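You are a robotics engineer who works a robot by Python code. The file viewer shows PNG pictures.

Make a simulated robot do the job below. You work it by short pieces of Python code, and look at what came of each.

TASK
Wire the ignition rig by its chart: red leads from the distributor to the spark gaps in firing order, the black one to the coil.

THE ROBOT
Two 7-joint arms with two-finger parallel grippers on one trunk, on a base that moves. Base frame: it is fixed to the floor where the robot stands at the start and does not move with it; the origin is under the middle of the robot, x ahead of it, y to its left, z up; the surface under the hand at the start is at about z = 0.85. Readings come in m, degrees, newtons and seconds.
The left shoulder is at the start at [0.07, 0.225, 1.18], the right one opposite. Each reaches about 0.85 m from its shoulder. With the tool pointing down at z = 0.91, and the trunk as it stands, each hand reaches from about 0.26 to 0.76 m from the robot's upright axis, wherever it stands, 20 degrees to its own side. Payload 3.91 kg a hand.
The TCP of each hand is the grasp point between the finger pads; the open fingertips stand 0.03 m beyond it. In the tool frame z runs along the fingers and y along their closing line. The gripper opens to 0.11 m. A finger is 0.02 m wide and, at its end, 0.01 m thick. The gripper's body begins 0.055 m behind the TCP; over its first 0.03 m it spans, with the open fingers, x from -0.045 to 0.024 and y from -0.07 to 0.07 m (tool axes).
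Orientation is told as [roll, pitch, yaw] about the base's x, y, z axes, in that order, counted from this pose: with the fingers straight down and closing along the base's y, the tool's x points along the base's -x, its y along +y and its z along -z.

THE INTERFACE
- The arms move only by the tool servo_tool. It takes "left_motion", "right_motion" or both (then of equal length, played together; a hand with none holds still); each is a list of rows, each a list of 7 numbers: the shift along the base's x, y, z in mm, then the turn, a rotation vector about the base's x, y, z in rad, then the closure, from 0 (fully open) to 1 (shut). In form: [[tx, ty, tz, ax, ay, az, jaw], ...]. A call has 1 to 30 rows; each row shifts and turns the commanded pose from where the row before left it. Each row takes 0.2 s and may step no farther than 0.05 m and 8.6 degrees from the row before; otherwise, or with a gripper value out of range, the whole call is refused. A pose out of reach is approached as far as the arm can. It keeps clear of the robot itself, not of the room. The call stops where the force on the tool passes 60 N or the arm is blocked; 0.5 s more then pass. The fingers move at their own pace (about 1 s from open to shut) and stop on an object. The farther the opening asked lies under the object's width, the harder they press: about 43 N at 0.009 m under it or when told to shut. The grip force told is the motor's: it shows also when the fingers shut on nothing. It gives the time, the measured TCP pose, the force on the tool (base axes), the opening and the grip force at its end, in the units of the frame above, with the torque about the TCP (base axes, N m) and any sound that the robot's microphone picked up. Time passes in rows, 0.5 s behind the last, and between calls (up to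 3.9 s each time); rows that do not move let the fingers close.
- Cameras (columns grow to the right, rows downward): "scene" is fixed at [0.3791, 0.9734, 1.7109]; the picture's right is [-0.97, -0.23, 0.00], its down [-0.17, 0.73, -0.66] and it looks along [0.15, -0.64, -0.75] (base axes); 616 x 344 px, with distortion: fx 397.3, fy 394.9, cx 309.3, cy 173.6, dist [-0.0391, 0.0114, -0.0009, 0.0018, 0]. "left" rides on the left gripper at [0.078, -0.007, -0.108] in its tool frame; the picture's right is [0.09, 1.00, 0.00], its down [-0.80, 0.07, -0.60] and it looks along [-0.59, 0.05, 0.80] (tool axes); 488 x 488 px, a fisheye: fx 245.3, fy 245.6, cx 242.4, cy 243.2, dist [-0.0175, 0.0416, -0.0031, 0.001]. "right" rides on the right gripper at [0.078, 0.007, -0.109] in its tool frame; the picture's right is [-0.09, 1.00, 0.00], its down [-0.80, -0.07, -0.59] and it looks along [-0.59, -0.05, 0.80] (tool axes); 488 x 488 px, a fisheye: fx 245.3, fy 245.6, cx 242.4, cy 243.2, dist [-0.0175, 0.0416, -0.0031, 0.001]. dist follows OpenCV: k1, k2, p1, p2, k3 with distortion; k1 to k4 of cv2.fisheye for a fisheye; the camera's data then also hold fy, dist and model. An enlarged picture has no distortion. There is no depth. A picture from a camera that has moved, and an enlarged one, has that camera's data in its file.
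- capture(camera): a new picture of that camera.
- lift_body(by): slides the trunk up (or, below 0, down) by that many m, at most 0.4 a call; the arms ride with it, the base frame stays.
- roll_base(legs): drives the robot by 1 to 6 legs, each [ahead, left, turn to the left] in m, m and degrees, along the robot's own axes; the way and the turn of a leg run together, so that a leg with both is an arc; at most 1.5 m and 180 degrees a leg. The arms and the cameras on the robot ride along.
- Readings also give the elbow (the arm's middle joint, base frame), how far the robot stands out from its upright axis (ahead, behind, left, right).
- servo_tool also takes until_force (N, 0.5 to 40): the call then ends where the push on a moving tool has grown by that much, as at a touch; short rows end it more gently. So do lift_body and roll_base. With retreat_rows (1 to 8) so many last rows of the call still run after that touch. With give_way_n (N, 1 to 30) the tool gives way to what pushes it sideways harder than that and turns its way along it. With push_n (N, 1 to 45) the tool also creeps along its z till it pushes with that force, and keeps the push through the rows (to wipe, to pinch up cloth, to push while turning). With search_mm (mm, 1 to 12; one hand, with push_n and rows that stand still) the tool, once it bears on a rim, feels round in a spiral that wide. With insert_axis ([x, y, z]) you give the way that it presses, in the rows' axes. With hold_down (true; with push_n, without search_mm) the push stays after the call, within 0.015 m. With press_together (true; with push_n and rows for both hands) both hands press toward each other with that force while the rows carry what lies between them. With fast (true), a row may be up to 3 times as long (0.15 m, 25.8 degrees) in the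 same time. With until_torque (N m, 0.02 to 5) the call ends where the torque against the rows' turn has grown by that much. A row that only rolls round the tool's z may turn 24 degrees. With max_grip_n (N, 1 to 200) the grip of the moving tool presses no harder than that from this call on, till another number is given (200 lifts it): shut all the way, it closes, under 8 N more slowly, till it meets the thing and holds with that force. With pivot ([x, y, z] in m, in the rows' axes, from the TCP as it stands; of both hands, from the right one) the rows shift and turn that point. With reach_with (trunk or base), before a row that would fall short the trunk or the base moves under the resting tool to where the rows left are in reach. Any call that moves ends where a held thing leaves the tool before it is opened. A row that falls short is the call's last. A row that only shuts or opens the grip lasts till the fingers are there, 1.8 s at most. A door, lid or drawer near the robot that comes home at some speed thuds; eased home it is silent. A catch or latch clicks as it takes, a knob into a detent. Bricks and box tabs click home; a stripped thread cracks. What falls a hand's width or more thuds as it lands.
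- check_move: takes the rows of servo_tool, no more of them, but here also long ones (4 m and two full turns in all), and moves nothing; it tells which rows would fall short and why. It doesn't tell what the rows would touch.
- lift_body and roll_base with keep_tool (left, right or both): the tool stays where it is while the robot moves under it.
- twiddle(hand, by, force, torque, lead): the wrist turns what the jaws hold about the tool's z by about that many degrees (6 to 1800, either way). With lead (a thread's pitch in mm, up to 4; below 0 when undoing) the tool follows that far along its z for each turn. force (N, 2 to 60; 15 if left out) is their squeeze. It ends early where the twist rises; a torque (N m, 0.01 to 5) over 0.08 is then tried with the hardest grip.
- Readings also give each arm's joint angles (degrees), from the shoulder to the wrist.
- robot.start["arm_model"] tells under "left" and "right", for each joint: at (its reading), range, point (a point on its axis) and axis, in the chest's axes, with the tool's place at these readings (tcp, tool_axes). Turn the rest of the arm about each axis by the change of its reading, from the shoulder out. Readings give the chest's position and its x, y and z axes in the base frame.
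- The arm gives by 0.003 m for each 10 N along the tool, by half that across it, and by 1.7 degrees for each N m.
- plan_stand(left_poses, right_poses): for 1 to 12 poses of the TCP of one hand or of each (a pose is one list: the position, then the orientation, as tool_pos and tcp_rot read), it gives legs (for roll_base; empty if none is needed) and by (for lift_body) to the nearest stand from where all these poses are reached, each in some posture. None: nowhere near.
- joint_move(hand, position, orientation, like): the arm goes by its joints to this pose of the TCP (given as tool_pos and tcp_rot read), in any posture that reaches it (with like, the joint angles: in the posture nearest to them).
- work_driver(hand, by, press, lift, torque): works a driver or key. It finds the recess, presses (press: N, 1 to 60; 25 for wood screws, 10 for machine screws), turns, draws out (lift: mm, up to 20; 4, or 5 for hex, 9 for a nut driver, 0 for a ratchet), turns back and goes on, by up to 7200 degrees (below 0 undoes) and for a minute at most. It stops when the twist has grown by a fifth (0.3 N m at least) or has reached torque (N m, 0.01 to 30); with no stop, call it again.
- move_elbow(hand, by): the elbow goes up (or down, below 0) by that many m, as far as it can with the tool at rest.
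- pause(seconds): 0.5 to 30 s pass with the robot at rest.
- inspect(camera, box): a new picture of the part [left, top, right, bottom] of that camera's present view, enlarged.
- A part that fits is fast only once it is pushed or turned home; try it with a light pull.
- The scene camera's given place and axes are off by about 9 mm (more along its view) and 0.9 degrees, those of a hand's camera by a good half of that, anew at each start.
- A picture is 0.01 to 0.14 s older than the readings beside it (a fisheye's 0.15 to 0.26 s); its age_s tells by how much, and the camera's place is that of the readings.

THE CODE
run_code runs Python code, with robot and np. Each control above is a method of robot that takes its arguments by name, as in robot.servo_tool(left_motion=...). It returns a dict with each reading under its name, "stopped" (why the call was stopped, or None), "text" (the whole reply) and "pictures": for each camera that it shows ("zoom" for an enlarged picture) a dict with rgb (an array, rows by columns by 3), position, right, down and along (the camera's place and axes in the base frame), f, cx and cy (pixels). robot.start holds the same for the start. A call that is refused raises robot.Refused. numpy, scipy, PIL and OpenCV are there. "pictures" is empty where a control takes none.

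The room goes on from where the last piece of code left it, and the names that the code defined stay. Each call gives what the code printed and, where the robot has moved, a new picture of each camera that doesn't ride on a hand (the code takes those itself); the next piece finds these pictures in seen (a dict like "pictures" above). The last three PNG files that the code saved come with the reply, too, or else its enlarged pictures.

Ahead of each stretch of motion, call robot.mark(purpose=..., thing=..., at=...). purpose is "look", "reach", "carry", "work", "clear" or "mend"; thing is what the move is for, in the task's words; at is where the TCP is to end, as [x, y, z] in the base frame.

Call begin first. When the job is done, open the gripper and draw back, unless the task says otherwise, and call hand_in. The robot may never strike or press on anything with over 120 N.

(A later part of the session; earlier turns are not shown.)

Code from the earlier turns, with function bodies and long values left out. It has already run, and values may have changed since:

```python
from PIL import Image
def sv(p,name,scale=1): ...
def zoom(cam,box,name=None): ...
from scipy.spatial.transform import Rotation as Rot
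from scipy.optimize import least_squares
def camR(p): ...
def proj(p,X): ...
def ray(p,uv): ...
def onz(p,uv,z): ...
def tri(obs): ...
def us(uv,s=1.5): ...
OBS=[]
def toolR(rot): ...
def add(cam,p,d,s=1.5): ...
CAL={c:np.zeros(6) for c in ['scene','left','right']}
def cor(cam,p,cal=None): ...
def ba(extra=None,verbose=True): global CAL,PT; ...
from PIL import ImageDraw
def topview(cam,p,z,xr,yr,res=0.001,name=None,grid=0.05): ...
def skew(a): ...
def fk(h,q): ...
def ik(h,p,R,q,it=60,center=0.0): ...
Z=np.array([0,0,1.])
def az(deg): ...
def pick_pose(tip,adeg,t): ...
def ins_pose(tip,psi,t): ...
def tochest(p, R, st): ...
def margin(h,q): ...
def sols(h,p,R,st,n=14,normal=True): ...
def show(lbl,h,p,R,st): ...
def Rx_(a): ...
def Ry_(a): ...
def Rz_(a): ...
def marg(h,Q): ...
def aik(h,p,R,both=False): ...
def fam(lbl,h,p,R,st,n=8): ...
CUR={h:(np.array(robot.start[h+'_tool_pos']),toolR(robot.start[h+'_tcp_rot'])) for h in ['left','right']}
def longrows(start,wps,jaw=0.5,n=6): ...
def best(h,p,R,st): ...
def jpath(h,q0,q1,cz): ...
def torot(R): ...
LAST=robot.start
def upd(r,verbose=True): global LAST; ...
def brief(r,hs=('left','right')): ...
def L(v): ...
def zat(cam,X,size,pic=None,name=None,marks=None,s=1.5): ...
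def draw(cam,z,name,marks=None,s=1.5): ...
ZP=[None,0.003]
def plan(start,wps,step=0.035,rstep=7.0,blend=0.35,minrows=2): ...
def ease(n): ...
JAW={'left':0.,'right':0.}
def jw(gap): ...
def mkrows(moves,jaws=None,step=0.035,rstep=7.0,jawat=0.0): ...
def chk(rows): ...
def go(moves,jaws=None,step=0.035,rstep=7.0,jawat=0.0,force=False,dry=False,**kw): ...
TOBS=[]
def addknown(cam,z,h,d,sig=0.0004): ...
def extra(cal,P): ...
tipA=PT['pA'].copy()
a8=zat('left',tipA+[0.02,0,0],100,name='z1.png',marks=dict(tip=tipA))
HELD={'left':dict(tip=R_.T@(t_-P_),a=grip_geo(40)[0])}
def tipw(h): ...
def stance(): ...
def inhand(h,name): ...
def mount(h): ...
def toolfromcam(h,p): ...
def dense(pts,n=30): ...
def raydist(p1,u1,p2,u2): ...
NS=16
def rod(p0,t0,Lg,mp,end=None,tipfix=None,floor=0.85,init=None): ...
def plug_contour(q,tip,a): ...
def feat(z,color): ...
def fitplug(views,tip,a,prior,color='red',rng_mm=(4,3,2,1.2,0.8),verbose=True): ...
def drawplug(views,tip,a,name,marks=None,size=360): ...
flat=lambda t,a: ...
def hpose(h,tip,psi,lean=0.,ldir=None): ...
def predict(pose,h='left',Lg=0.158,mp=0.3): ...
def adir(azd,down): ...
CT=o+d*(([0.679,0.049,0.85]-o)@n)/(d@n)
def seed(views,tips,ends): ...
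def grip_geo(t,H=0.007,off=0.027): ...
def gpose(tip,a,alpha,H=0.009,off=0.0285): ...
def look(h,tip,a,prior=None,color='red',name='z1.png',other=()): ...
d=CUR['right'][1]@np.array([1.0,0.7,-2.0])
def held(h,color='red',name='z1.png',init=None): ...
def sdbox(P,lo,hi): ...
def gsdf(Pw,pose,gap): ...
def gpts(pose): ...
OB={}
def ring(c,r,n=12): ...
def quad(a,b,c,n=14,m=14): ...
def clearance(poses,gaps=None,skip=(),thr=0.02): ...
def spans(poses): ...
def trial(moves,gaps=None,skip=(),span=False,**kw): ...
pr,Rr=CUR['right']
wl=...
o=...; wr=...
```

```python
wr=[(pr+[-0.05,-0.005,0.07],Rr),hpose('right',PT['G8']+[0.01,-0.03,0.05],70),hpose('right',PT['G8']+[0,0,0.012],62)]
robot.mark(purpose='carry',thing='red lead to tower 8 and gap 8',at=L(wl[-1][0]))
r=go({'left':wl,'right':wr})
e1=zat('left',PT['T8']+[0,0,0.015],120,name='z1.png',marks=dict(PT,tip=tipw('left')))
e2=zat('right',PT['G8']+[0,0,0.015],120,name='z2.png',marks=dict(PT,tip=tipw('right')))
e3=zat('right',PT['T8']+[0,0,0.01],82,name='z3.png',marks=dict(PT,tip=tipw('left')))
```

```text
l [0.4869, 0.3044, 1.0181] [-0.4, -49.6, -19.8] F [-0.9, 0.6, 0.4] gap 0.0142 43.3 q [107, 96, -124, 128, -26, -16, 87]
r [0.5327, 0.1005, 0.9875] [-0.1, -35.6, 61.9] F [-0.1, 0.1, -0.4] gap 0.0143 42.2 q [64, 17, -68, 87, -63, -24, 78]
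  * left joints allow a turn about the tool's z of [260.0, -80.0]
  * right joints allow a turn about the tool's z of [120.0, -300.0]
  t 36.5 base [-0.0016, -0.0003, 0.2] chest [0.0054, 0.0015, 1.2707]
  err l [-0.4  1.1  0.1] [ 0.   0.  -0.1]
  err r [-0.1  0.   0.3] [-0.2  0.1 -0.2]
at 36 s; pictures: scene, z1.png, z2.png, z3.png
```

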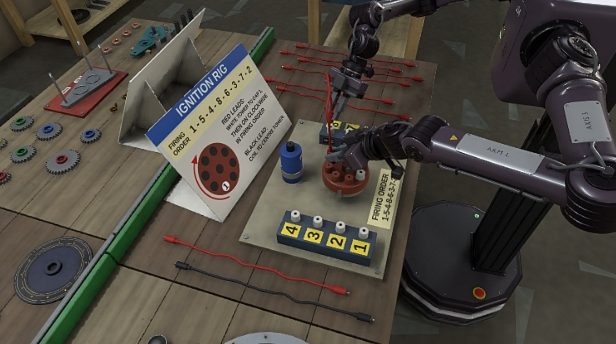

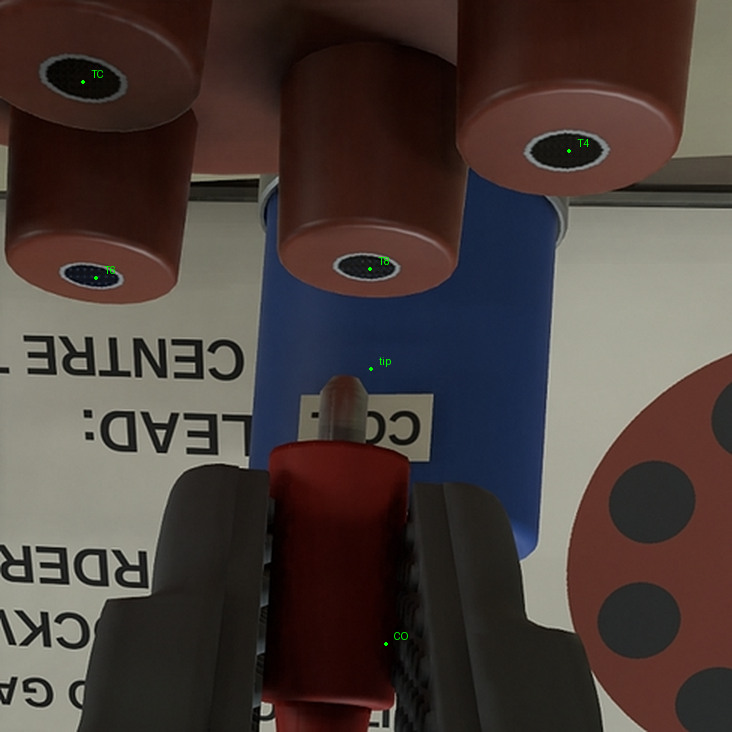

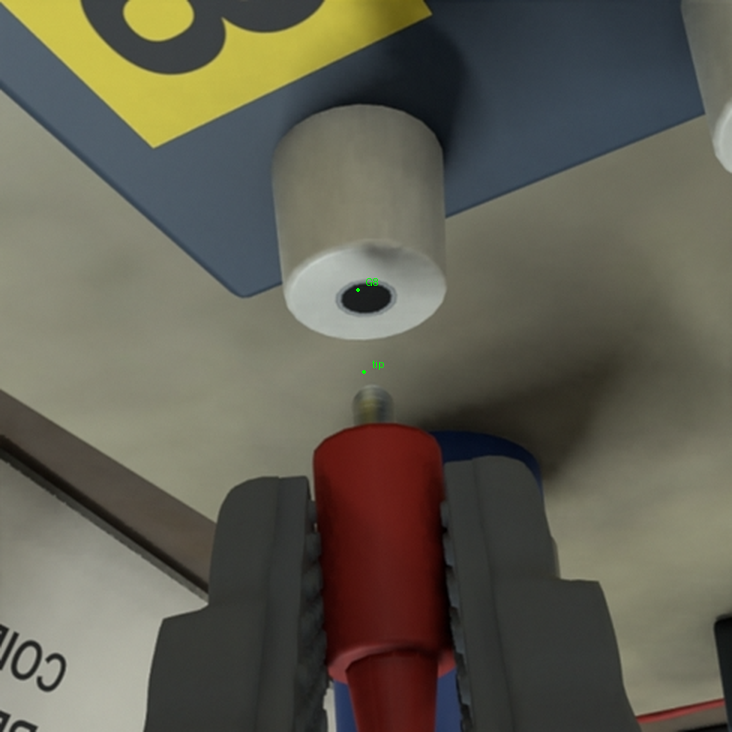

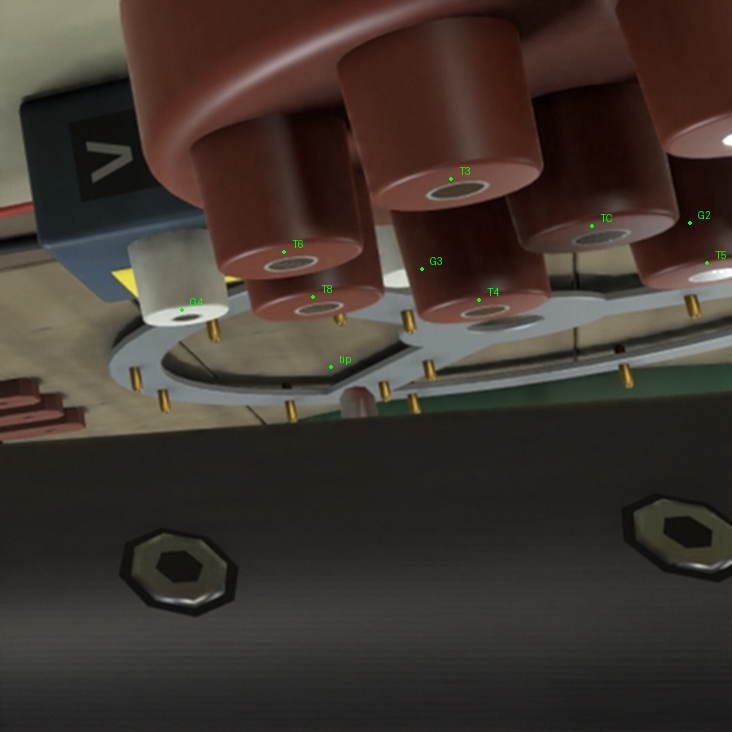

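```python
add('left',e1,dict(TC=(83,78),T4=(567,150),T8=(367,267),T6=(92,276)))
add('right',e2,dict(G8=(366,298)))
add('right',e3,dict(T3=(457,190),T6=(291,264),T8=(319,309),T4=(485,311),TC=(601,238),G4=(186,318)))
TOBS.clear()
def addknown(cam,z,h,d,sig=0.0004,pose=None):
    P,R=pose or toolfromcam(h,z)
    for pt,uv in d: TOBS.append((cam,z,P+R@np.array(pt),us(uv),sig))
def ba2(verbose=True,psig=0.0004,rsig=0.05):
    global CAL,PT
    names=sorted({o[2] for o in OBS}); cams=['scene','left','right']
    key=lambda c,p:(c,)+tuple(np.round(np.array(p['position'])/0.0004).astype(int)) if c!='scene' else None
    keys=sorted({key(o[0],o[1]) for o in OBS if o[0]!='scene'})
    X0=np.array([PT[n] if n in PT else tri([(cor(o[0],o[1]),o[3]) for o in OBS if o[2]==n]) for n in names])
    G={}
    for c,p,n,uv in OBS: G.setdefault(id(p),(c,p,[],[])); G[id(p)][2].append(names.index(n)); G[id(p)][3].append(uv)
    n0=18+3*len(names)
    def f(x):
        cal={c:x[6*i:6*i+6] for i,c in enumerate(cams)}; X=x[18:n0].reshape(-1,3); P=dict(zip(names,X)); nu=x[n0:].reshape(-1,6); r=[]
        for c,p,ii,uv in G.values():
            cc=cal if c=='scene' else {c:cal[c]+nu[keys.index(key(c,p))]}
            q=cor(c,p,cc); d=X[ii]-q['position']; dist=np.linalg.norm(d,axis=1); cs=(d@q['along'])/dist
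            r+=list(((proj(q,X[ii])-np.array(uv))/p['f']*(cs**1.5/np.hypot(0.0005,0.00012/dist))[:,None]).ravel())
        r+=list(cal['scene'][:3]/np.array([.005,.005,.008]))+list(cal['scene'][3:]/np.radians(.55))
        for c in ['left','right']: r+=list(cal[c][:3]/np.array([.003,.003,.005]))+list(cal[c][3:]/np.radians(.32))
        for grp in ([n for n in names if n[0]=='T'],[n for n in names if n[0]=='G']):
            z=np.array([P[n][2] for n in grp]); r+=list((z-z.mean())/0.0002)
        r+=list((nu[:,:3]/psig).ravel())+list((nu[:,3:]/np.radians(rsig)).ravel())
        return np.r_[r,extra(cal,P)]
    s=least_squares(f,np.r_[np.concatenate([CAL[c] for c in cams]),X0.ravel(),np.zeros(6*len(keys))],x_scale=0.001,max_nfev=8)
    CAL={c:s.x[6*i:6*i+6] for i,c in enumerate(cams)}; PT=dict(zip(names,s.x[18:n0].reshape(-1,3)))
    print('cost %.1f n %d max %.1f'%(s.cost,len(s.fun),np.abs(s.fun).max()))
    if verbose:
        for c in cams: print(c,np.round(CAL[c][:3]*1000,1),np.round(np.degrees(CAL[c][3:]),2))
        print({n:np.round(PT[n],4).tolist() for n in names if n[0] in 'TGC' or n=='pA'})
        for k,nu in zip(keys,s.x[n0:].reshape(-1,6)): print(k,np.round(nu[:3]*1000,1),np.round(np.degrees(nu[3:]),2))
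    return s
ZP[:]=[0.8585,0.001]
s=ba2()
for h in('left','right'): HELD[h]=held(h,name='z%d.png'%(1+(h=='right')))
e4=zat('scene',PT['T8']+[0,0,0.015],102,name='z3.png',marks=PT)
```

```text
cost 41.6 n 278 max 3.0
scene [ 0.2 -2.2  1.5] [-0.11 -1.1  -0.15]
left [-0.5  0.8  6.2] [ 0.09 -0.2  -0.02]
right [-2.6  0.9 -7.7] [ 0.41 -0.33  0.42]
{'CO': [0.6144, 0.2729, 0.9947], 'G1': [0.3899, 0.4483, 0.931], 'G2': [0.4456, 0.4453, 0.9312], 'G3': [0.5013, 0.4422, 0.9313], 'G4': [0.5574, 0.4394, 0.9312], 'G5': [0.3716, 0.1239, 0.9311], 'G6': [0.4275, 0.1208, 0.9312], 'G7': [0.4832, 0.1177, 0.9311], 'G8': [0.5392, 0.1145, 0.9312], 'T1': [0.4239, 0.301, 0.9661], 'T2': [0.4221, 0.2668, 0.9662], 'T3': [0.4792, 0.2393, 0.9662], 'T4': [0.4838, 0.322, 0.9662], 'T5': [0.4497, 0.324, 0.9661], 'T6': [0.5049, 0.2622, 0.9662], 'T7': [0.445, 0.2411, 0.9663], 'T8': [0.5067, 0.2964, 0.9662], 'TC': [0.4644, 0.2816, 0.9663], 'pA': [0.3253, -0.0035, 0.8591]}
('left', np.int64(787), np.int64(773), np.int64(3259)) [-0.1 -0.2  0.1] [ 0.02 -0.01  0.02]
('left', np.int64(892), np.int64(855), np.int64(2575)) [0.2 0.3 0. ] [-0.02  0.02  0.  ]
('left', np.int64(935), np.int64(-37), np.int64(2571)) [ 0.5 -0.1 -0. ] [0.01 0.02 0.  ]
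('left', np.int64(940), np.int64(-36), np.int64(2884)) [-0.5 -0.  -0. ] [-0.   -0.03 -0.03]
('right', np.int64(1086), np.int64(4), np.int64(3277)) [ 0.2  0.4 -0.1] [-0.03 -0.02  0.04]
('right', np.int64(1166), np.int64(-18), np.int64(2580)) [-0.2 -0.6  0.1] [ 0.07  0.02 -0.04]
('right', np.int64(1575), np.int64(-558), np.int64(2910)) [-0.   0.2 -0. ] [-0.03 -0.01  0.01]
left held: tip [16.9  0.2 42.2] alpha 49.5 side 0.0 | cam-reading [-0.8 -2.9 -2.1]
right held: tip [13.2  0.3 45.8] alpha 36.8 side 0.1 | cam-reading [-1.5  0.7 -1.5]
at 36 s; pictures: z1.png, z2.png, z3.png
```

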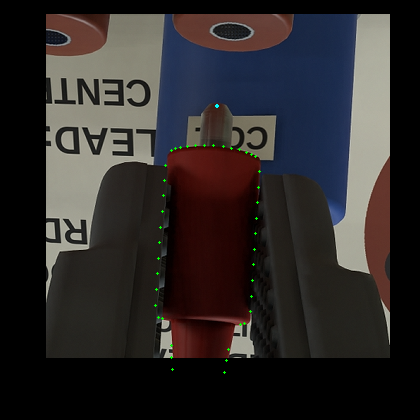

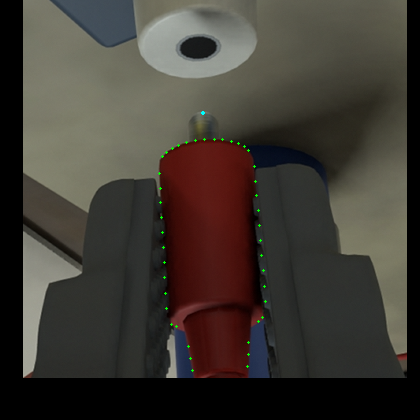

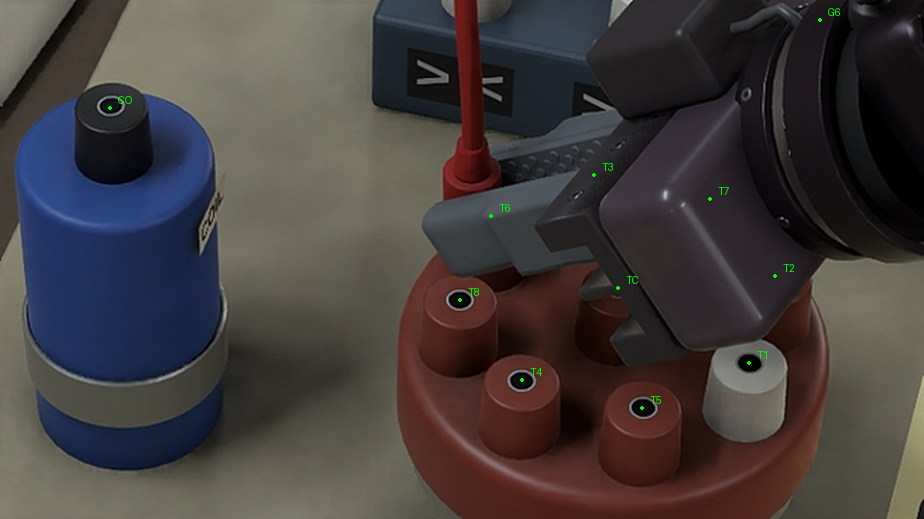

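```python
def tp(h):
    pic=robot.capture(camera=h)['pictures'][h]; return toolfromcam(h,pic)
def tipc(h):
    P,R=tp(h); return P+R@HELD[h]['tip'],R@HELD[h]['a']
for h,n in(('left','T8'),('right','G8')):
    t,a=tipc(h); print(h,np.round((t-PT[n])*1000,1),np.round(a,3))
t,a=tipc('left'); q=cor('right',e3)
print('right cam: tip pred',(proj(q,t)[0]+.5)*1.5-.5,'hole pred',(proj(q,PT['T8'])[0]+.5)*1.5-.5,'px/mm',1.5*q['f']/((t-q['position'])@q['along'])/1000)
q=cor('scene',e4); print('scene: relief end pred',(proj(q,t-a*0.047)[0]+.5)*1.5-.5,(proj(q,t-a*0.037)[0]+.5)*1.5-.5,'px/mm',1.5*q['f']/((t-q['position'])@q['along'])/1000)
t,a=tipc('right')
f1=zat('scene',t+[0,0,0.01],102,name='z1.png',marks=dict(PT,tip=t,rel=t-a*0.047))
f2=zat('left',t+[0,0,0.01],82,name='z2.png',marks=dict(PT,tip=t,rel=t-a*0.047))
zoom('scene',[260,20,460,200],'z3.png');
```

```text
left [-2.  -1.5 13.5] [-0.001 -0.002 -1.   ]
right [ 0.3  0.9 13.6] [-0.011 -0.017 -1.   ]
right cam: tip pred [345.74347597 376.98601675] hole pred [318.73016808 301.92182099] px/mm 6.044805933035331
scene: relief end pred [473.42519089 144.71459865] [472.491284   170.87009668] px/mm 3.5890480179584707
at 36 s; pictures: z1.png, z2.png, z3.png
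```

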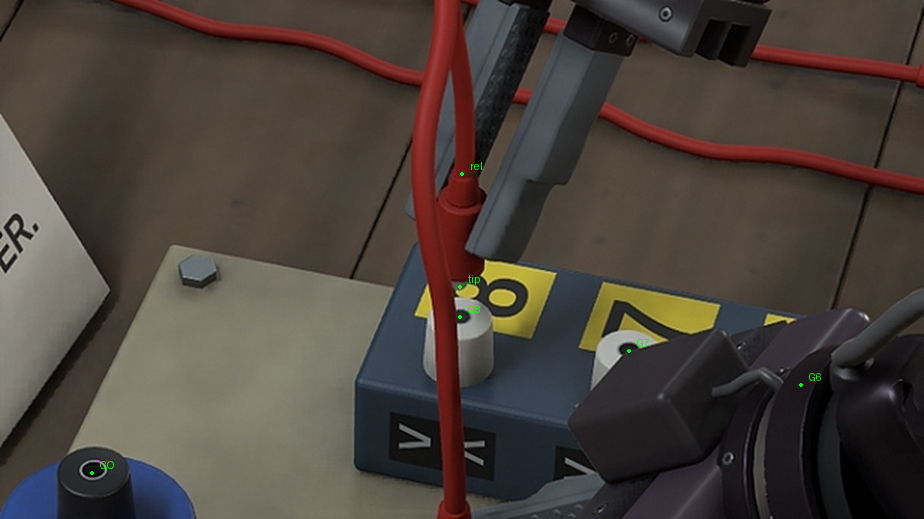

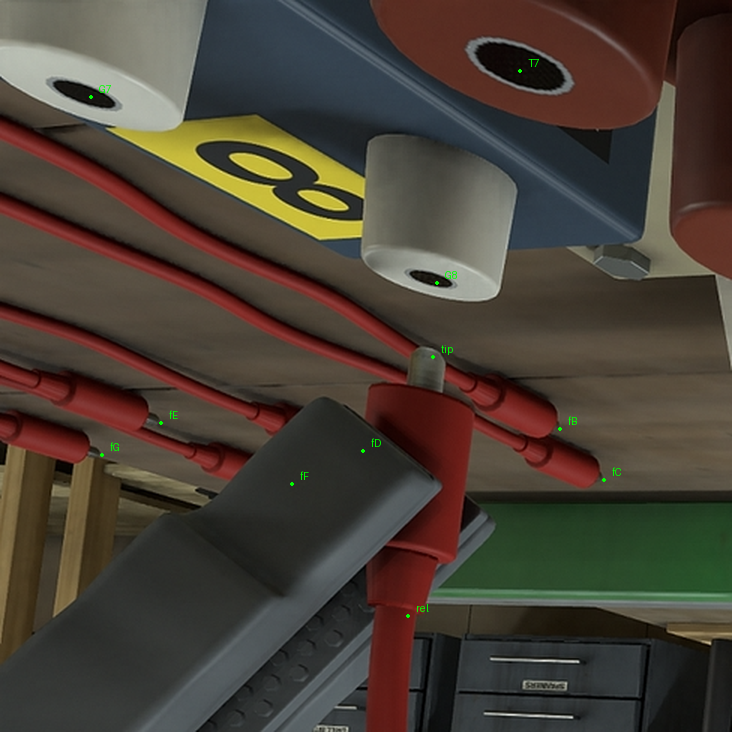

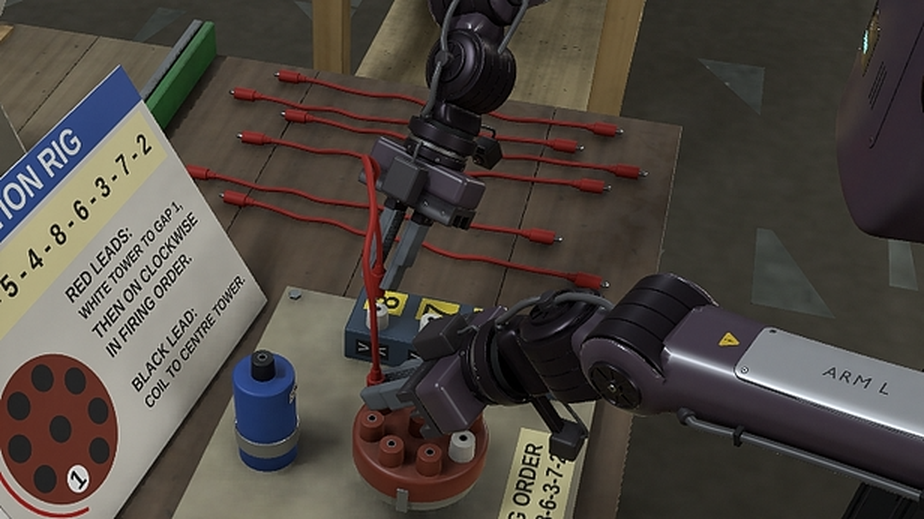

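```python
t,a=tipc('left')
zl=zat('left',t-a*0.015,90); zs=zat('scene',t-a*0.02,60); 
qe=cor('right',e3); off=np.array(us((319,309)))-proj(qe,PT['T8'])[0]
v=[cor('left',zl),cor('scene',zs)]
t2,a2=fitplug(v,t,a,lambda t,a:list((proj(qe,t)[0]+off-us((358,389)))/1.0)); drawplug(v,t2,a2,'z1.png',size=480); print(np.round((t2-PT['T8'])*1000,1),np.round(a2,3))
t3,a3=fitplug(v,t,a,lambda t,a:[0.]); print(np.round((t3-PT['T8'])*1000,1),np.round(a3,3))
t3,a3=fitplug(v[:1],t,a,lambda t,a:[0.]); print(np.round((t3-PT['T8'])*1000,1),np.round(a3,3))
P,R=toolfromcam('left',a8); t4,a4_=fitplug([cor('left',a8)],tipA,az(176),flat); print(R.T@(t4-P),R.T@a4_,HELD['left'])
zr=zat('right',t,50,name='z2.png',marks=dict(tip=t,T8=PT['T8']))
```

```text
fit n 42 rms 0.99 tip [0.5033 0.2955 0.9799] az 163.5 down 87.5
[-3.4 -0.9 13.7] [-0.042  0.012 -0.999]
fit n 42 rms 1.01 tip [0.504  0.2952 0.9798] az 168.2 down 88.6
[-2.7 -1.2 13.6] [-0.024  0.005 -1.   ]
fit n 30 rms 1.07 tip [0.5042 0.2951 0.9799] az 168.5 down 89.5
[-2.6 -1.2 13.7] [-0.009  0.002 -1.   ]
fit n 35 rms 1.04 tip [ 0.3249 -0.003   0.8583] az 176.0 down -0.0
[0.01766688 0.0001094  0.04091929] [ 0.76373306 -0.00256329  0.6455271 ] {'tip': array([0.01689131, 0.00023751, 0.04222799]), 'a': array([7.59936952e-01, 3.57181156e-04, 6.49996693e-01])}
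at 36 s; pictures: z1.png, z2.png
```

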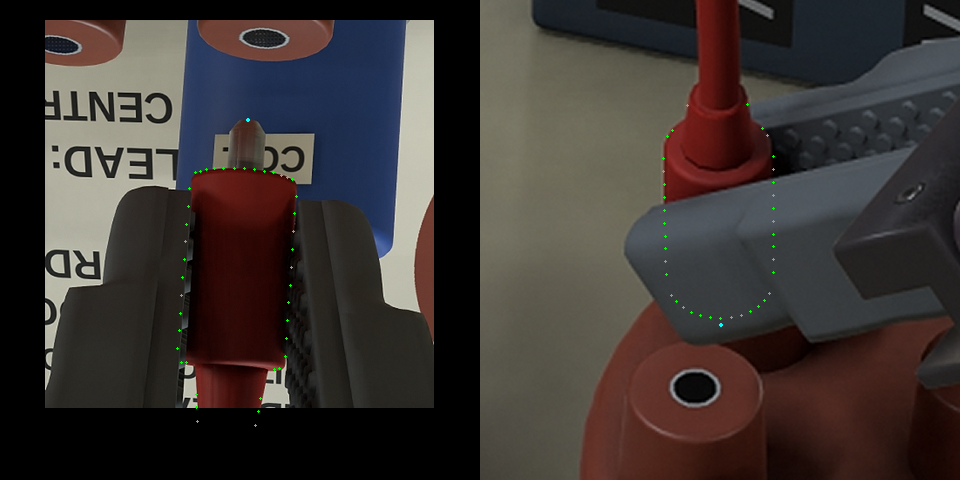

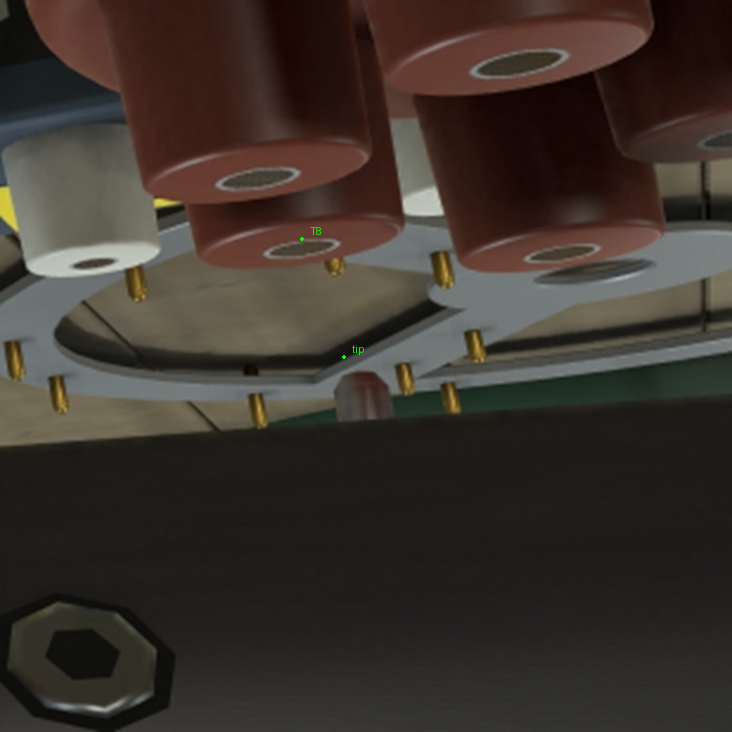

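```python
P,R=tp('left'); HELD['left']=dict(tip=R.T@(t2-P),a=R.T@((a2+a)/np.linalg.norm(a2+a))); print(HELD['left'])
def alignrows(h,target,n=2):
    t,a=tipc(h); rv=np.cross(a,-Z); P,R=tp(h)
    d=target-(P+Rot.from_rotvec(rv).apply(t-P))
    return [[float(x) for x in np.r_[d*1000/n,rv/n,JAW[h]]]]*n
robot.mark(purpose='work',thing='red lead into tower 8',at=L(CUR['left'][0]+[0.003,0.001,-0.023]))
r=upd(robot.servo_tool(left_motion=alignrows('left',PT['T8']+[0,0,0.003]),right_motion=alignrows('right',PT['G8']+[0,0,0.003])))
for h,n in(('left','T8'),('right','G8')):
    t,a=tipc(h); print(h,np.round((t-PT[n])*1000,1),np.round(a,3))
def strip(items,name,size=330,half=0.016):
    ims=[]
    for cam,X,marks in items:
        z=zat(cam,X,70 if cam=='scene' else 60); q=cor(cam,z); im=Image.fromarray(np.asarray(z['rgb']).astype(np.uint8))
        c=proj(q,X)[0]; k=q['f']/((X-q['position'])@q['along'])*half; s=size/(2*k)
        im=im.transform((size,size),Image.AFFINE,(1/s,0,c[0]-k+0.5,0,1/s,c[1]-k+0.5),Image.BICUBIC); d=ImageDraw.Draw(im)
        for kk,Y in marks.items():
            u=(proj(q,Y)[0]-c+k)*s-.5; d.ellipse([u[0]-1.5,u[1]-1.5,u[0]+1.5,u[1]+1.5],fill=(0,255,0))
        d.text((3,3),cam,fill=(255,255,0))
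        if cam!='scene' and q['down'][2]>0: im=im.rotate(180)
        ims.append(np.asarray(im))
    Image.fromarray(np.concatenate(ims,1)).save(name)
m=dict(a=PT['T8'],b=tipc('left')[0]); m2=dict(a=PT['G8'],b=tipc('right')[0])
strip([('left',PT['T8']+[0,0,.004],m),('right',PT['T8']+[0,0,.004],m),('right',PT['G8']+[0,0,.004],m2),('left',PT['G8']+[0,0,.004],m2)],'z1.png')
```

```text
{'tip': array([0.0177959, 0.0002878, 0.0409518]), 'a': array([7.73713295e-01, 9.54989626e-05, 6.33535893e-01])}
l [0.4888, 0.3046, 1.0082] [0.1, -51.1, -20.0] F [-0.1, -0.5, -0.2] gap 0.0142 42.6 q [105, 96, -126, 126, -20, -16, 85]
r [0.5312, 0.099, 0.9757] [-0.2, -36.8, 62.0] F [0.1, 0.6, 1.0] gap 0.0143 43.1 q [62, 18, -68, 88, -60, -25, 76]
  * left joints allow a turn about the tool's z of [250.0, -80.0]
  * right joints allow a turn about the tool's z of [130.0, -300.0]
  t 38.0 base [-0.0016, -0.0003, 0.2] chest [0.0055, 0.0014, 1.2707]
left [1.7 0.3 3.7] [ 0.004  0.001 -1.   ]
right [ 0.3 -0.9  0.6] [ 0.    -0.002 -1.   ]
at 38 s; pictures: scene, z1.png
```

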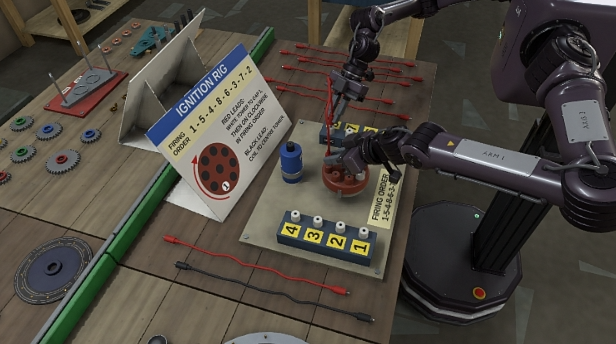

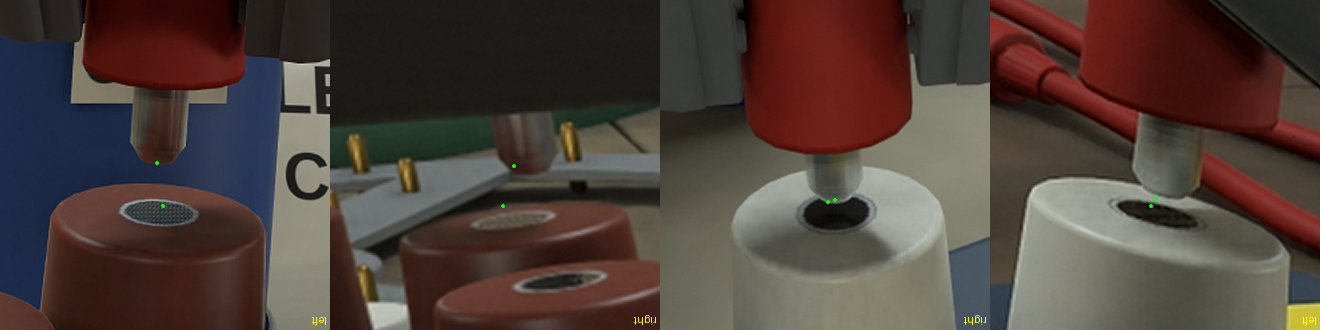

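```python
z0=CUR['left'][0].copy()
rows=[[-1.6,0,-1.5,0,0,0,1.0]]+[[0,0,-2.0,0,0,0,1.0]]*10
r=upd(robot.servo_tool(left_motion=rows,until_force=18))
print(r['text']); print(np.round((CUR['left'][0]-z0)*1000,1))
t,a=tipc('left'); print(np.round((t-PT['T8'])*1000,1),np.round(a,3))
m=dict(a=PT['T8'],b=t)
strip([('left',PT['T8']+[0,0,.004],m),('right',PT['T8']+[0,0,.004],m),('scene',PT['T8']+[0,0,.02],m)],'z1.png',half=0.022)
```

```text
l [0.4869, 0.3049, 0.9933] [0.4, -52.0, -20.1] F [-2.4, 3.6, 12.4] gap 0.0142 43.6 q [102, 94, -128, 125, -15, -16, 82]
r [0.5309, 0.1, 0.9768] [-0.3, -36.8, 62.2] F [0.5, -0.9, -0.5] gap 0.0143 43.2 q [62, 18, -68, 87, -60, -25, 76]
  * left joints allow a turn about the tool's z of [250.0, -90.0]
  * heard snap
  t 40.6 base [-0.0016, -0.0003, 0.2] chest [0.0024, 0.0023, 1.272]
clock: 40.6
left_tool_pos: [0.4869, 0.3049, 0.9933]
left_tcp_rot: [0.4, -52.0, -20.1]
left_wrist_force: [-2.4, 3.6, 12.4]
left_torque: [0.0, -0.21, 0.06]
left_finger_gap: 0.0142
left_grip_force: 43.6
left_joint angles: [102.2, 94.4, -128.0, 125.2, -14.7, -16.1, 82.4]
left_elbow: [0.0638, 0.5267, 1.2609]
right_tool_pos: [0.5309, 0.1, 0.9768]
right_tcp_rot: [-0.3, -36.8, 62.2]
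right_wrist_force: [0.5, -0.9, -0.5]
right_torque: [0.0, 0.0, -0.01]
right_finger_gap: 0.0143
right_grip_force: 43.2
right_joint angles: [61.7, 17.8, -68.1, 87.3, -60.0, -24.8, 76.3]
right_elbow: [0.3311, -0.2986, 1.1391]
left joints allow a turn about the tool's z of: [250.0, -90.0]
trunk travel left (down, up): [-0.767, 0.173]
robot x, y, heading: [-0.0016, -0.0003, 0.2]
stands out: [0.573, 0.265, 0.595, 0.371]
chest position: [0.0024, 0.0023, 1.272]
chest axes: [[1.0, 0.0, -0.0016], [0.0, 1.0, -0.0015], [0.0016, 0.0015, 1.0]]
heard: snap
[ -1.9   0.3 -14.9]
[  0.7   0.7 -11.1] [ 0.021 -0.001 -1.   ]
at 41 s; pictures: scene, z1.png
```

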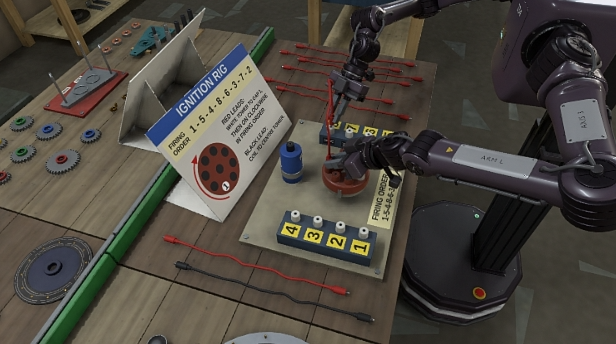

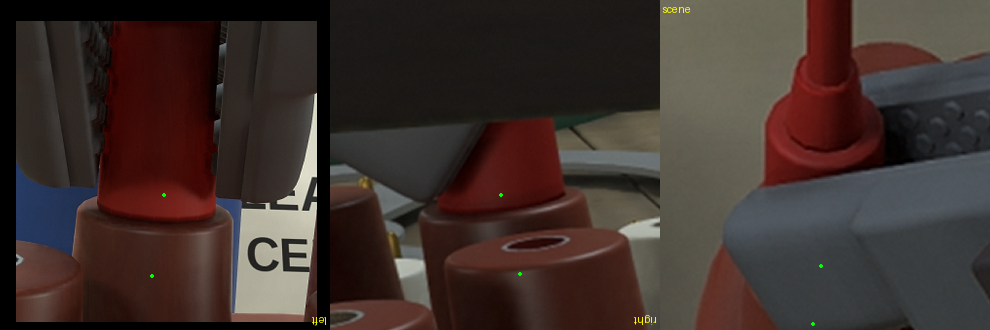

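```python
r=upd(robot.servo_tool(left_motion=[[0.3,-0.4,4.0,0,0,0,1.0],[0.3,-0.4,2.5,0,0,0,1.0],[0,0,1.4,0,0,0,1.0],[0,0,0,0,0,0,1.0],[0,0,0,0,0,0,1.0],[0,0,0,0,0,0,1.0]]))
t,a=tipc('left'); print(np.round((t-PT['T8'])*1000,1),np.round(a,3))
t2,a2=tipc('right'); print(np.round((t2-PT['G8'])*1000,1),np.round(a2,3)); m2=dict(a=PT['G8'],b=t2)
strip([('left',PT['T8']+[0,0,.004],{}),('right',PT['T8']+[0,0,.004],{}),('right',PT['G8']+[0,0,.004],m2),('left',PT['G8']+[0,0,.004],m2)],'z1.png')
```

```text
l [0.4873, 0.3048, 0.9937] [0.2, -51.0, -20.1] F [0.1, 2.4, 0.3] gap 0.0142 42.7 q [102, 94, -127, 126, -17, -16, 83]
r [0.5317, 0.0992, 0.9766] [-0.2, -36.7, 62.0] F [-1.0, -0.4, 0.3] gap 0.0143 42.6 q [62, 18, -68, 88, -60, -25, 76]
  * left_mean force [0.35, 2.86, 0.39]
  * right_mean force [-0.23, -0.23, 0.03]
  * left joints allow a turn about the tool's z of [250.0, -80.0]
  t 41.9 base [-0.0016, -0.0003, 0.2] chest [0.0054, 0.0015, 1.2722]
[  0.9  -0.2 -10.8] [ 0.004  0.003 -1.   ]
[0.9 0.5 1.2] [ 0.002 -0.004 -1.   ]
at 42 s; pictures: scene, z1.png
```

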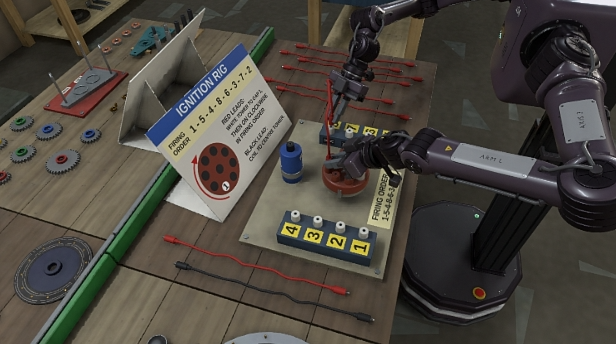

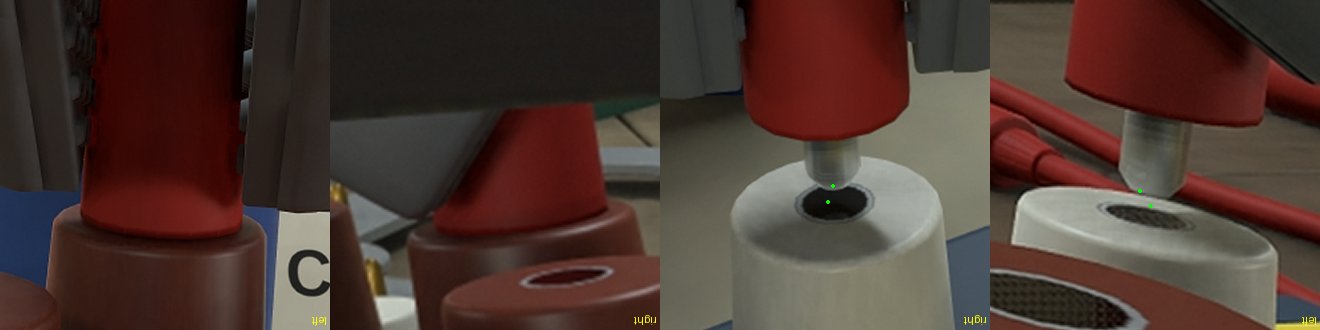

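```python
r=upd(robot.servo_tool(left_motion=[[0,0.6,2.0,0,0,0,1.0],[0,0,0,0,0,0,1.0],[0,0,0,0,0,0,1.0],[0,0,0,0,0,0,1.0]]))
t,a=tipc('left'); print(np.round((t-PT['T8'])*1000,1))
if r['left_mean force'][2]<-1.5:
    robot.mark(purpose='work',thing='red lead into gap 8',at=L(CUR['right'][0]+[0,0,-0.012]))
    z0=CUR['right'][0].copy()
    rows=[[0,0,-2.0,0,0,0,1.0]]*9
    lrows=[[0,0,-1.8,0,0,0,1.0]]+[[0,0,0,0,0,0,1.0]]*8
    r=upd(robot.servo_tool(right_motion=rows,left_motion=lrows,until_force=18)); print(np.round((CUR['right'][0]-z0)*1000,1))
    t2,a2=tipc('right'); print(np.round((t2-PT['G8'])*1000,1),np.round(a2,3))
strip([('left',PT['T8']+[0,0,.004],{}),('right',PT['T8']+[0,0,.004],{}),('right',PT['G8']+[0,0,.004],{}),('left',PT['G8']+[0,0,.004],{})],'z1.png')
```

```text
l [0.4876, 0.3046, 0.9956] [0.3, -50.8, -20.1] F [1.4, 2.0, -2.7] gap 0.0142 42.6 q [103, 94, -127, 126, -17, -17, 84]
r [0.5318, 0.0993, 0.9764] [-0.2, -36.7, 62.0] F [-0.9, -0.1, -0.9] gap 0.0143 42.9 q [62, 18, -68, 88, -60, -25, 76]
  * left_mean force [1.9, 2.42, -2.7]
  * right_mean force [0.16, -0.04, -0.18]
  * left joints allow a turn about the tool's z of [250.0, -80.0]
  t 42.8 base [-0.0016, -0.0003, 0.2] chest [0.005, 0.0032, 1.2719]
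[ 0.4  0.2 -9.9]
l [0.4874, 0.3046, 0.9955] [0.4, -51.2, -20.1] F [3.9, 1.0, -1.3] gap 0.0142 43.0 q [102, 94, -127, 125, -16, -16, 83]
r [0.5325, 0.0994, 0.9659] [0.1, -36.9, 62.0] F [-6.6, -3.4, 12.1] gap 0.0143 43.4 q [61, 18, -69, 86, -58, -24, 74]
  * left joints allow a turn about the tool's z of [250.0, -80.0]
  * right joints allow a turn about the tool's z of [130.0, -300.0]
  * heard snap
  t 44.8 base [-0.0016, -0.0003, 0.2] chest [0.0034, 0.0013, 1.2712]
[  0.7   0.1 -10.5]
[  0.9  -0.7 -10.2] [-0.003  0.002 -1.   ]
at 45 s; pictures: scene, z1.png
```

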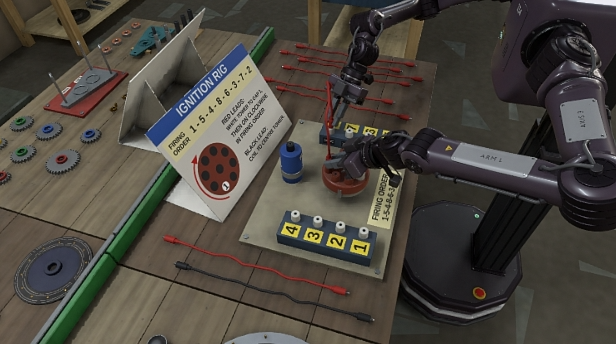

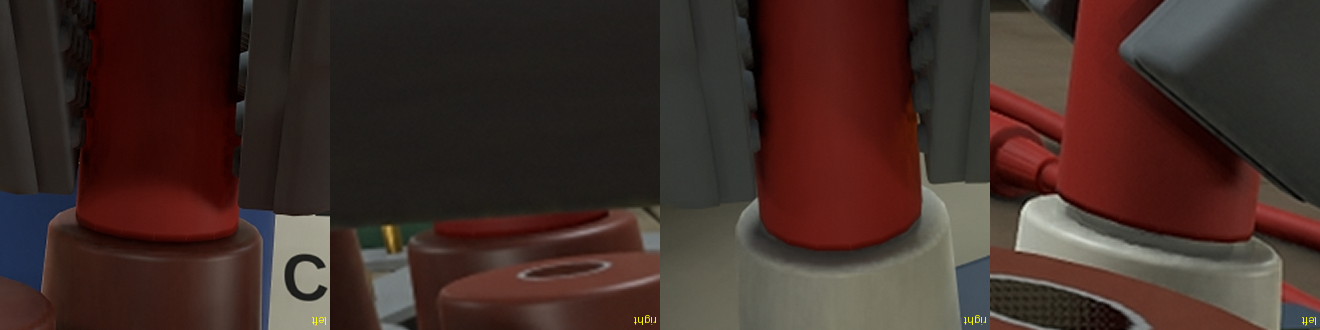

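```python
r=upd(robot.servo_tool(right_motion=[[-0.3,0,5.0,0,0,0,1.0],[-0.3,0,2.8,0,0,0,1.0],[0,0,1.5,0,0,0,1.0]]+[[0,0,0,0,0,0,1.0]]*3))
t2,a2=tipc('right'); print(np.round((t2-PT['G8'])*1000,1))
def hoop(a,b):
    A_=PT[a]+[0,0,0.038]; B_=PT[b]+[0,0,0.038]; d=B_-A_; d[2]=0; d/=np.linalg.norm(d)
    th=np.linspace(0,np.pi,NS+1); ini=np.outer(np.cos(th),Z)+np.outer(np.sin(th),d)
    P,T=rod(A_,Z,0.158,0.0,end=(B_,-Z),init=ini,floor=0.5); return dense(P[:-1],3)
def addlead(n,a,b):
    OB['hoop'+n]=(hoop(a,b),0.003)
    for s in(a,b): OB['plug'+s]=(np.array([PT[s]+[0,0,z] for z in np.linspace(0.004,0.024,6)]),0.008); OB['rel'+s]=(np.array([PT[s]+[0,0,z] for z in (0.03,0.035)]),0.005)
addlead('8','T8','G8'); print(OB['hoop8'][0][:,2].max())
z=zoom('scene',[260,20,460,200]); draw('scene',z,'z1.png',{' '*i:p for i,p in enumerate(OB['hoop8'][0][::2])})
for by in [0.15,0.2,0.25,0.3,0.35]:
    for hd in [0,15]:
        st=(0,by,hd,1.27)
        print(by,hd,[int(best('right',*ins_pose(PT['T4'],psi,55),st)[0]) for psi in(-10,0,10,20)],[int(best('left',*ins_pose(PT['G4'],psi,40),st)[0]) for psi in(-50,-70,-90)])
```

```text
l [0.4875, 0.3047, 0.9956] [0.3, -50.9, -20.2] F [0.8, 1.3, 0.7] gap 0.0142 42.7 q [102, 95, -127, 126, -17, -16, 83]
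r [0.5326, 0.0999, 0.9661] [0.0, -36.2, 62.0] F [-2.1, -0.1, -8.5] gap 0.0143 42.9 q [61, 18, -69, 86, -59, -25, 75]
  * left_mean force [1.04, 1.65, 0.48]
  * right_mean force [-2.68, -1.14, -5.68]
  * right joints allow a turn about the tool's z of [130.0, -300.0]
  t 46.2 base [-0.0016, -0.0003, 0.2] chest [0.0048, 0.0021, 1.2721]
[  0.6  -0.6 -11. ]
1.1337550848646256
0.15 0 [10, 13, 15, 16] [47, 45, 31]
0.15 15 [8, 12, 14, 19] [50, 42, 23]
0.2 0 [9, 14, 19, 22] [43, 46, 34]
0.2 15 [12, 18, 16, 19] [52, 44, 32]
0.25 0 [10, 14, 18, 22] [40, 48, 39]
0.25 15 [16, 18, 15, 20] [52, 46, 36]
0.3 0 [15, 15, 19, 23] [38, 48, 41]
0.3 15 [16, 17, 16, 16] [50, 48, 38]
0.35 0 [19, 16, 21, 22] [38, 48, 43]
0.35 15 [14, 15, 12, 12] [50, 49, 40]
at 46 s; pictures: scene, z1.png
```

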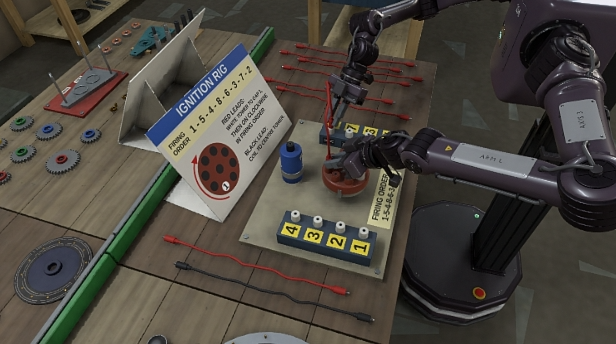

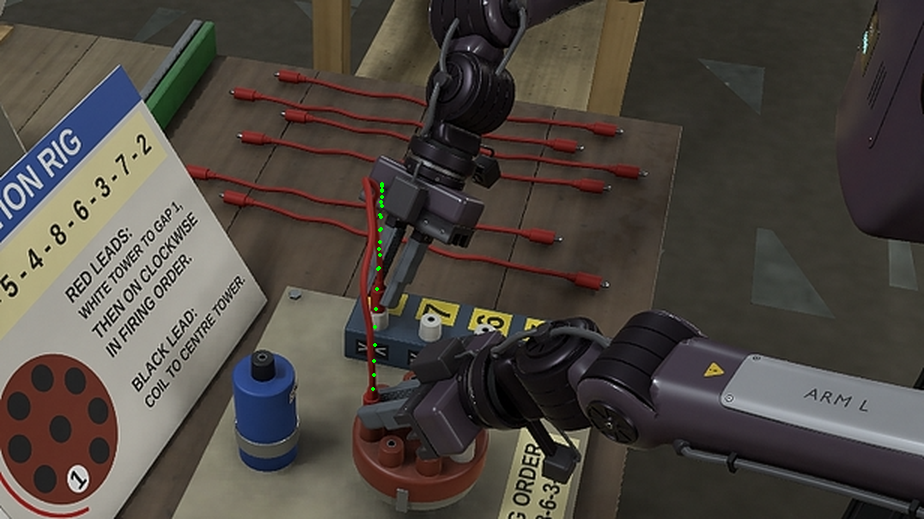

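```python
def segdist(P,a,b):
    d=b-a; t=np.clip((P-a)@d/(d@d),0,1); return np.linalg.norm(P-a-t[:,None]*d,axis=1)
def armcheck(poses,thr=0.04):
    st=stance(); Rb=Rot.from_euler('z',st[2],degrees=True).as_matrix(); o=np.array([st[0],st[1],st[3]])
    n=len(next(iter(poses.values()))); q={h:np.radians(LAST[h+'_joint angles']) for h in CUR}; res={}
    for i in range(n):
        seg={}
        for h in CUR:
            pose=poses[h][i] if h in poses else CUR[h]
            q[h],e=ik(h,*tochest(*pose,st),q[h],it=12,center=0.03); P=fk(h,q[h])[2]@Rb.T+o; seg[h]=[(P[3],P[4]),(P[4],P[5])]
            if h in poses:
                for k,(Pw,r) in OB.items():
                    if k[:4] in('hoop','char'):
                        d=min(segdist(Pw,*s).min() for s in seg[h])-r-0.047
                        if d<res.get((h,k),(9,))[0]: res[(h,k)]=(d,i)
        cur={h:(poses[h][i] if h in poses else CUR[h]) for h in CUR}
        pl=np.concatenate([np.linspace(*s,8) for s in seg['left']])
        d=min([segdist(pl,*s).min()-0.094 for s in seg['right']]+[segdist(gpts(cur['left']),*s).min()-0.047 for s in seg['right']]+[segdist(gpts(cur['right']),*s).min()-0.047 for s in seg['left']])
        if d<res.get(('both','arms'),(9,))[0]: res[('both','arms')]=(d,i)
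    print('  arms:','; '.join('%s-%s %d@%d'%(k[0][0],k[1],v[0]*1000,v[1]) for k,v in res.items() if v[0]<thr or k[1]=='arms'),{h[0]:np.round(np.degrees(q[h])).astype(int).tolist() for h in poses})
def trial(moves,gaps=None,skip=(),span=False,**kw):
    rows,poses=mkrows(moves,None,kw.get('step',0.035),kw.get('rstep',7.0)); print(' ',chk(rows)); clearance(poses,gaps,skip); armcheck(poses)
    if span: spans(poses)
    return poses
def back(h,d=0.06,up=0.0): P,R=CUR[h]; return (P-R[:,2]*d+Z*up,R)
tipB=PT['pB'].copy(); print(tipB)
DY=-0.06
wl=[back('left',0.05),(np.array([0.42,0.17,1.06]),hpose('left',[0,0,0],-35,35)[1]),pick_pose(tipB+[0,-DY,0.08],174,40)]
wr=[back('right',0.06),gpose([0.70,-0.14,0.854+0.13],adir(-11,30),35)]
ps=trial({'left':wl,'right':wr},gaps=dict(left=0.03,right=0.03))
```

```text
[ 0.30633601 -0.06362157  0.85908877]
  every row is in reach
  clear(n=22): l-plugT8 5 tip@0; r-plugG8 5 tip@0; l-T8 6 tip@0; l-T6 7 tip@0; r-G8 7 tip@0; r-relG8 8 tip@0; l-relT8 9 tip@0; r-hoop8 10 motor@0; l-T4 12 tip@0; l-hoop8 13 finger@0; l-TC 15 finger@0; b-hands 78 @19
  arms: b-arms 56@21 {'l': [95, -1, -116, 76, -83, 49, 153], 'r': [98, 18, -108, 65, -66, -8, -31]}
at 46 s; pictures: scene
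```

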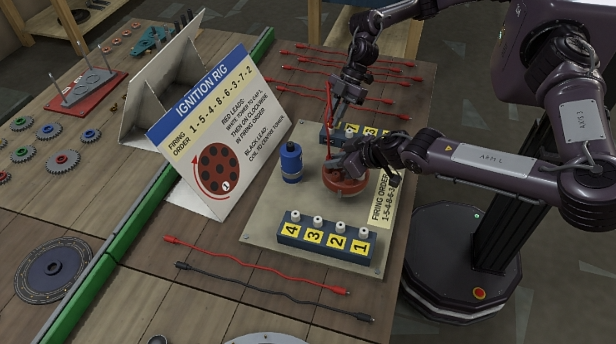

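```python
robot.mark(purpose='clear',thing='red lead of gap 8',at=L(wl[0][0]))
j=jw(0.03)
r=upd(robot.servo_tool(left_motion=[[0,0,0,0,0,0,1.0],[0,0,0,0,0,0,j]],right_motion=[[0,0,-2.5,0,0,0,1.0],[0,0,0,0,0,0,j]])); JAW.update(left=j,right=j)
wl[0]=back('left',0.05); wr[0]=back('right',0.06)
robot.mark(purpose='reach',thing='red lead for gap 4, near plug',at=L(pick_pose(tipB,174,40)[0]))
r=go({'left':wl,'right':wr},{'left':jw(0.036),'right':jw(0.04)},jawat=0.4)
r=upd(robot.roll_base(legs=[[0,DY,0]]))
zoom('scene',[260,20,460,200],'z1.png')
t,a,z=look('left',tipB,az(173),flat,name='z2.png')
```

```text
l [0.4867, 0.3041, 0.9939] [0.0, -51.1, -20.0] F [0.5, -0.2, 0.1] gap 0.0301 0.2 q [102, 95, -127, 126, -17, -16, 83]
r [0.5321, 0.0995, 0.9664] [-0.5, -37.1, 62.3] F [-0.2, -0.3, -0.3] gap 0.0304 0.0 q [60, 18, -69, 87, -58, -25, 74]
  * left joints allow a turn about the tool's z of [250.0, -80.0]
  * right joints allow a turn about the tool's z of [130.0, -300.0]
  t 47.3 base [-0.0016, -0.0003, 0.2] chest [0.005, 0.0029, 1.2735]
l [0.3468, -0.0055, 0.9617] [0.0, 40.1, -6.0] F [0.9, -0.1, -0.6] gap 0.0362 0.1 q [100, -1, -121, 82, -73, 52, 160]
r [0.6731, -0.1336, 1.0173] [-0.4, 25.2, 168.7] F [-1.4, 0.3, -0.6] gap 0.0403 0.1 q [100, 20, -109, 70, -66, -8, -29]
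  * left joints allow a turn about the tool's z of [360.0, -10.0]
  * right joints allow a turn about the tool's z of [220.0, -160.0]
  t 52.8 base [-0.0016, -0.0003, 0.2] chest [0.006, -0.0011, 1.2699]
  err l [0.8 2.3 0.2] [0.  0.1 0. ]
  err r [ 2.5  0.7 -2.9] [ 0.3 -0.3 -0.1]
l [0.3465, -0.0683, 0.9608] [0.1, 40.1, -6.0] F [0.0, 0.2, -0.3] gap 0.0362 0.1 q [100, -1, -121, 82, -73, 52, 160]
r [0.6712, -0.1966, 1.0188] [0.0, 25.3, 168.5] F [-0.2, -0.1, 0.6] gap 0.0403 0.1 q [100, 20, -109, 69, -66, -8, -29]
  t 54.4 base [0.0014, -0.0582, -0.1] chest [0.0067, -0.0626, 1.2704]
fit n 43 rms 0.59 tip [ 0.3063 -0.0641  0.8589] az 172.4 down 0.1
  in tool: tip [-34.7  -0.2 104. ] a [0.764 0.027 0.645] | by cam: tip [-33.3   0.8 102.7] alpha 49.7
at 54 s; pictures: scene, z1.png, z2.png
```

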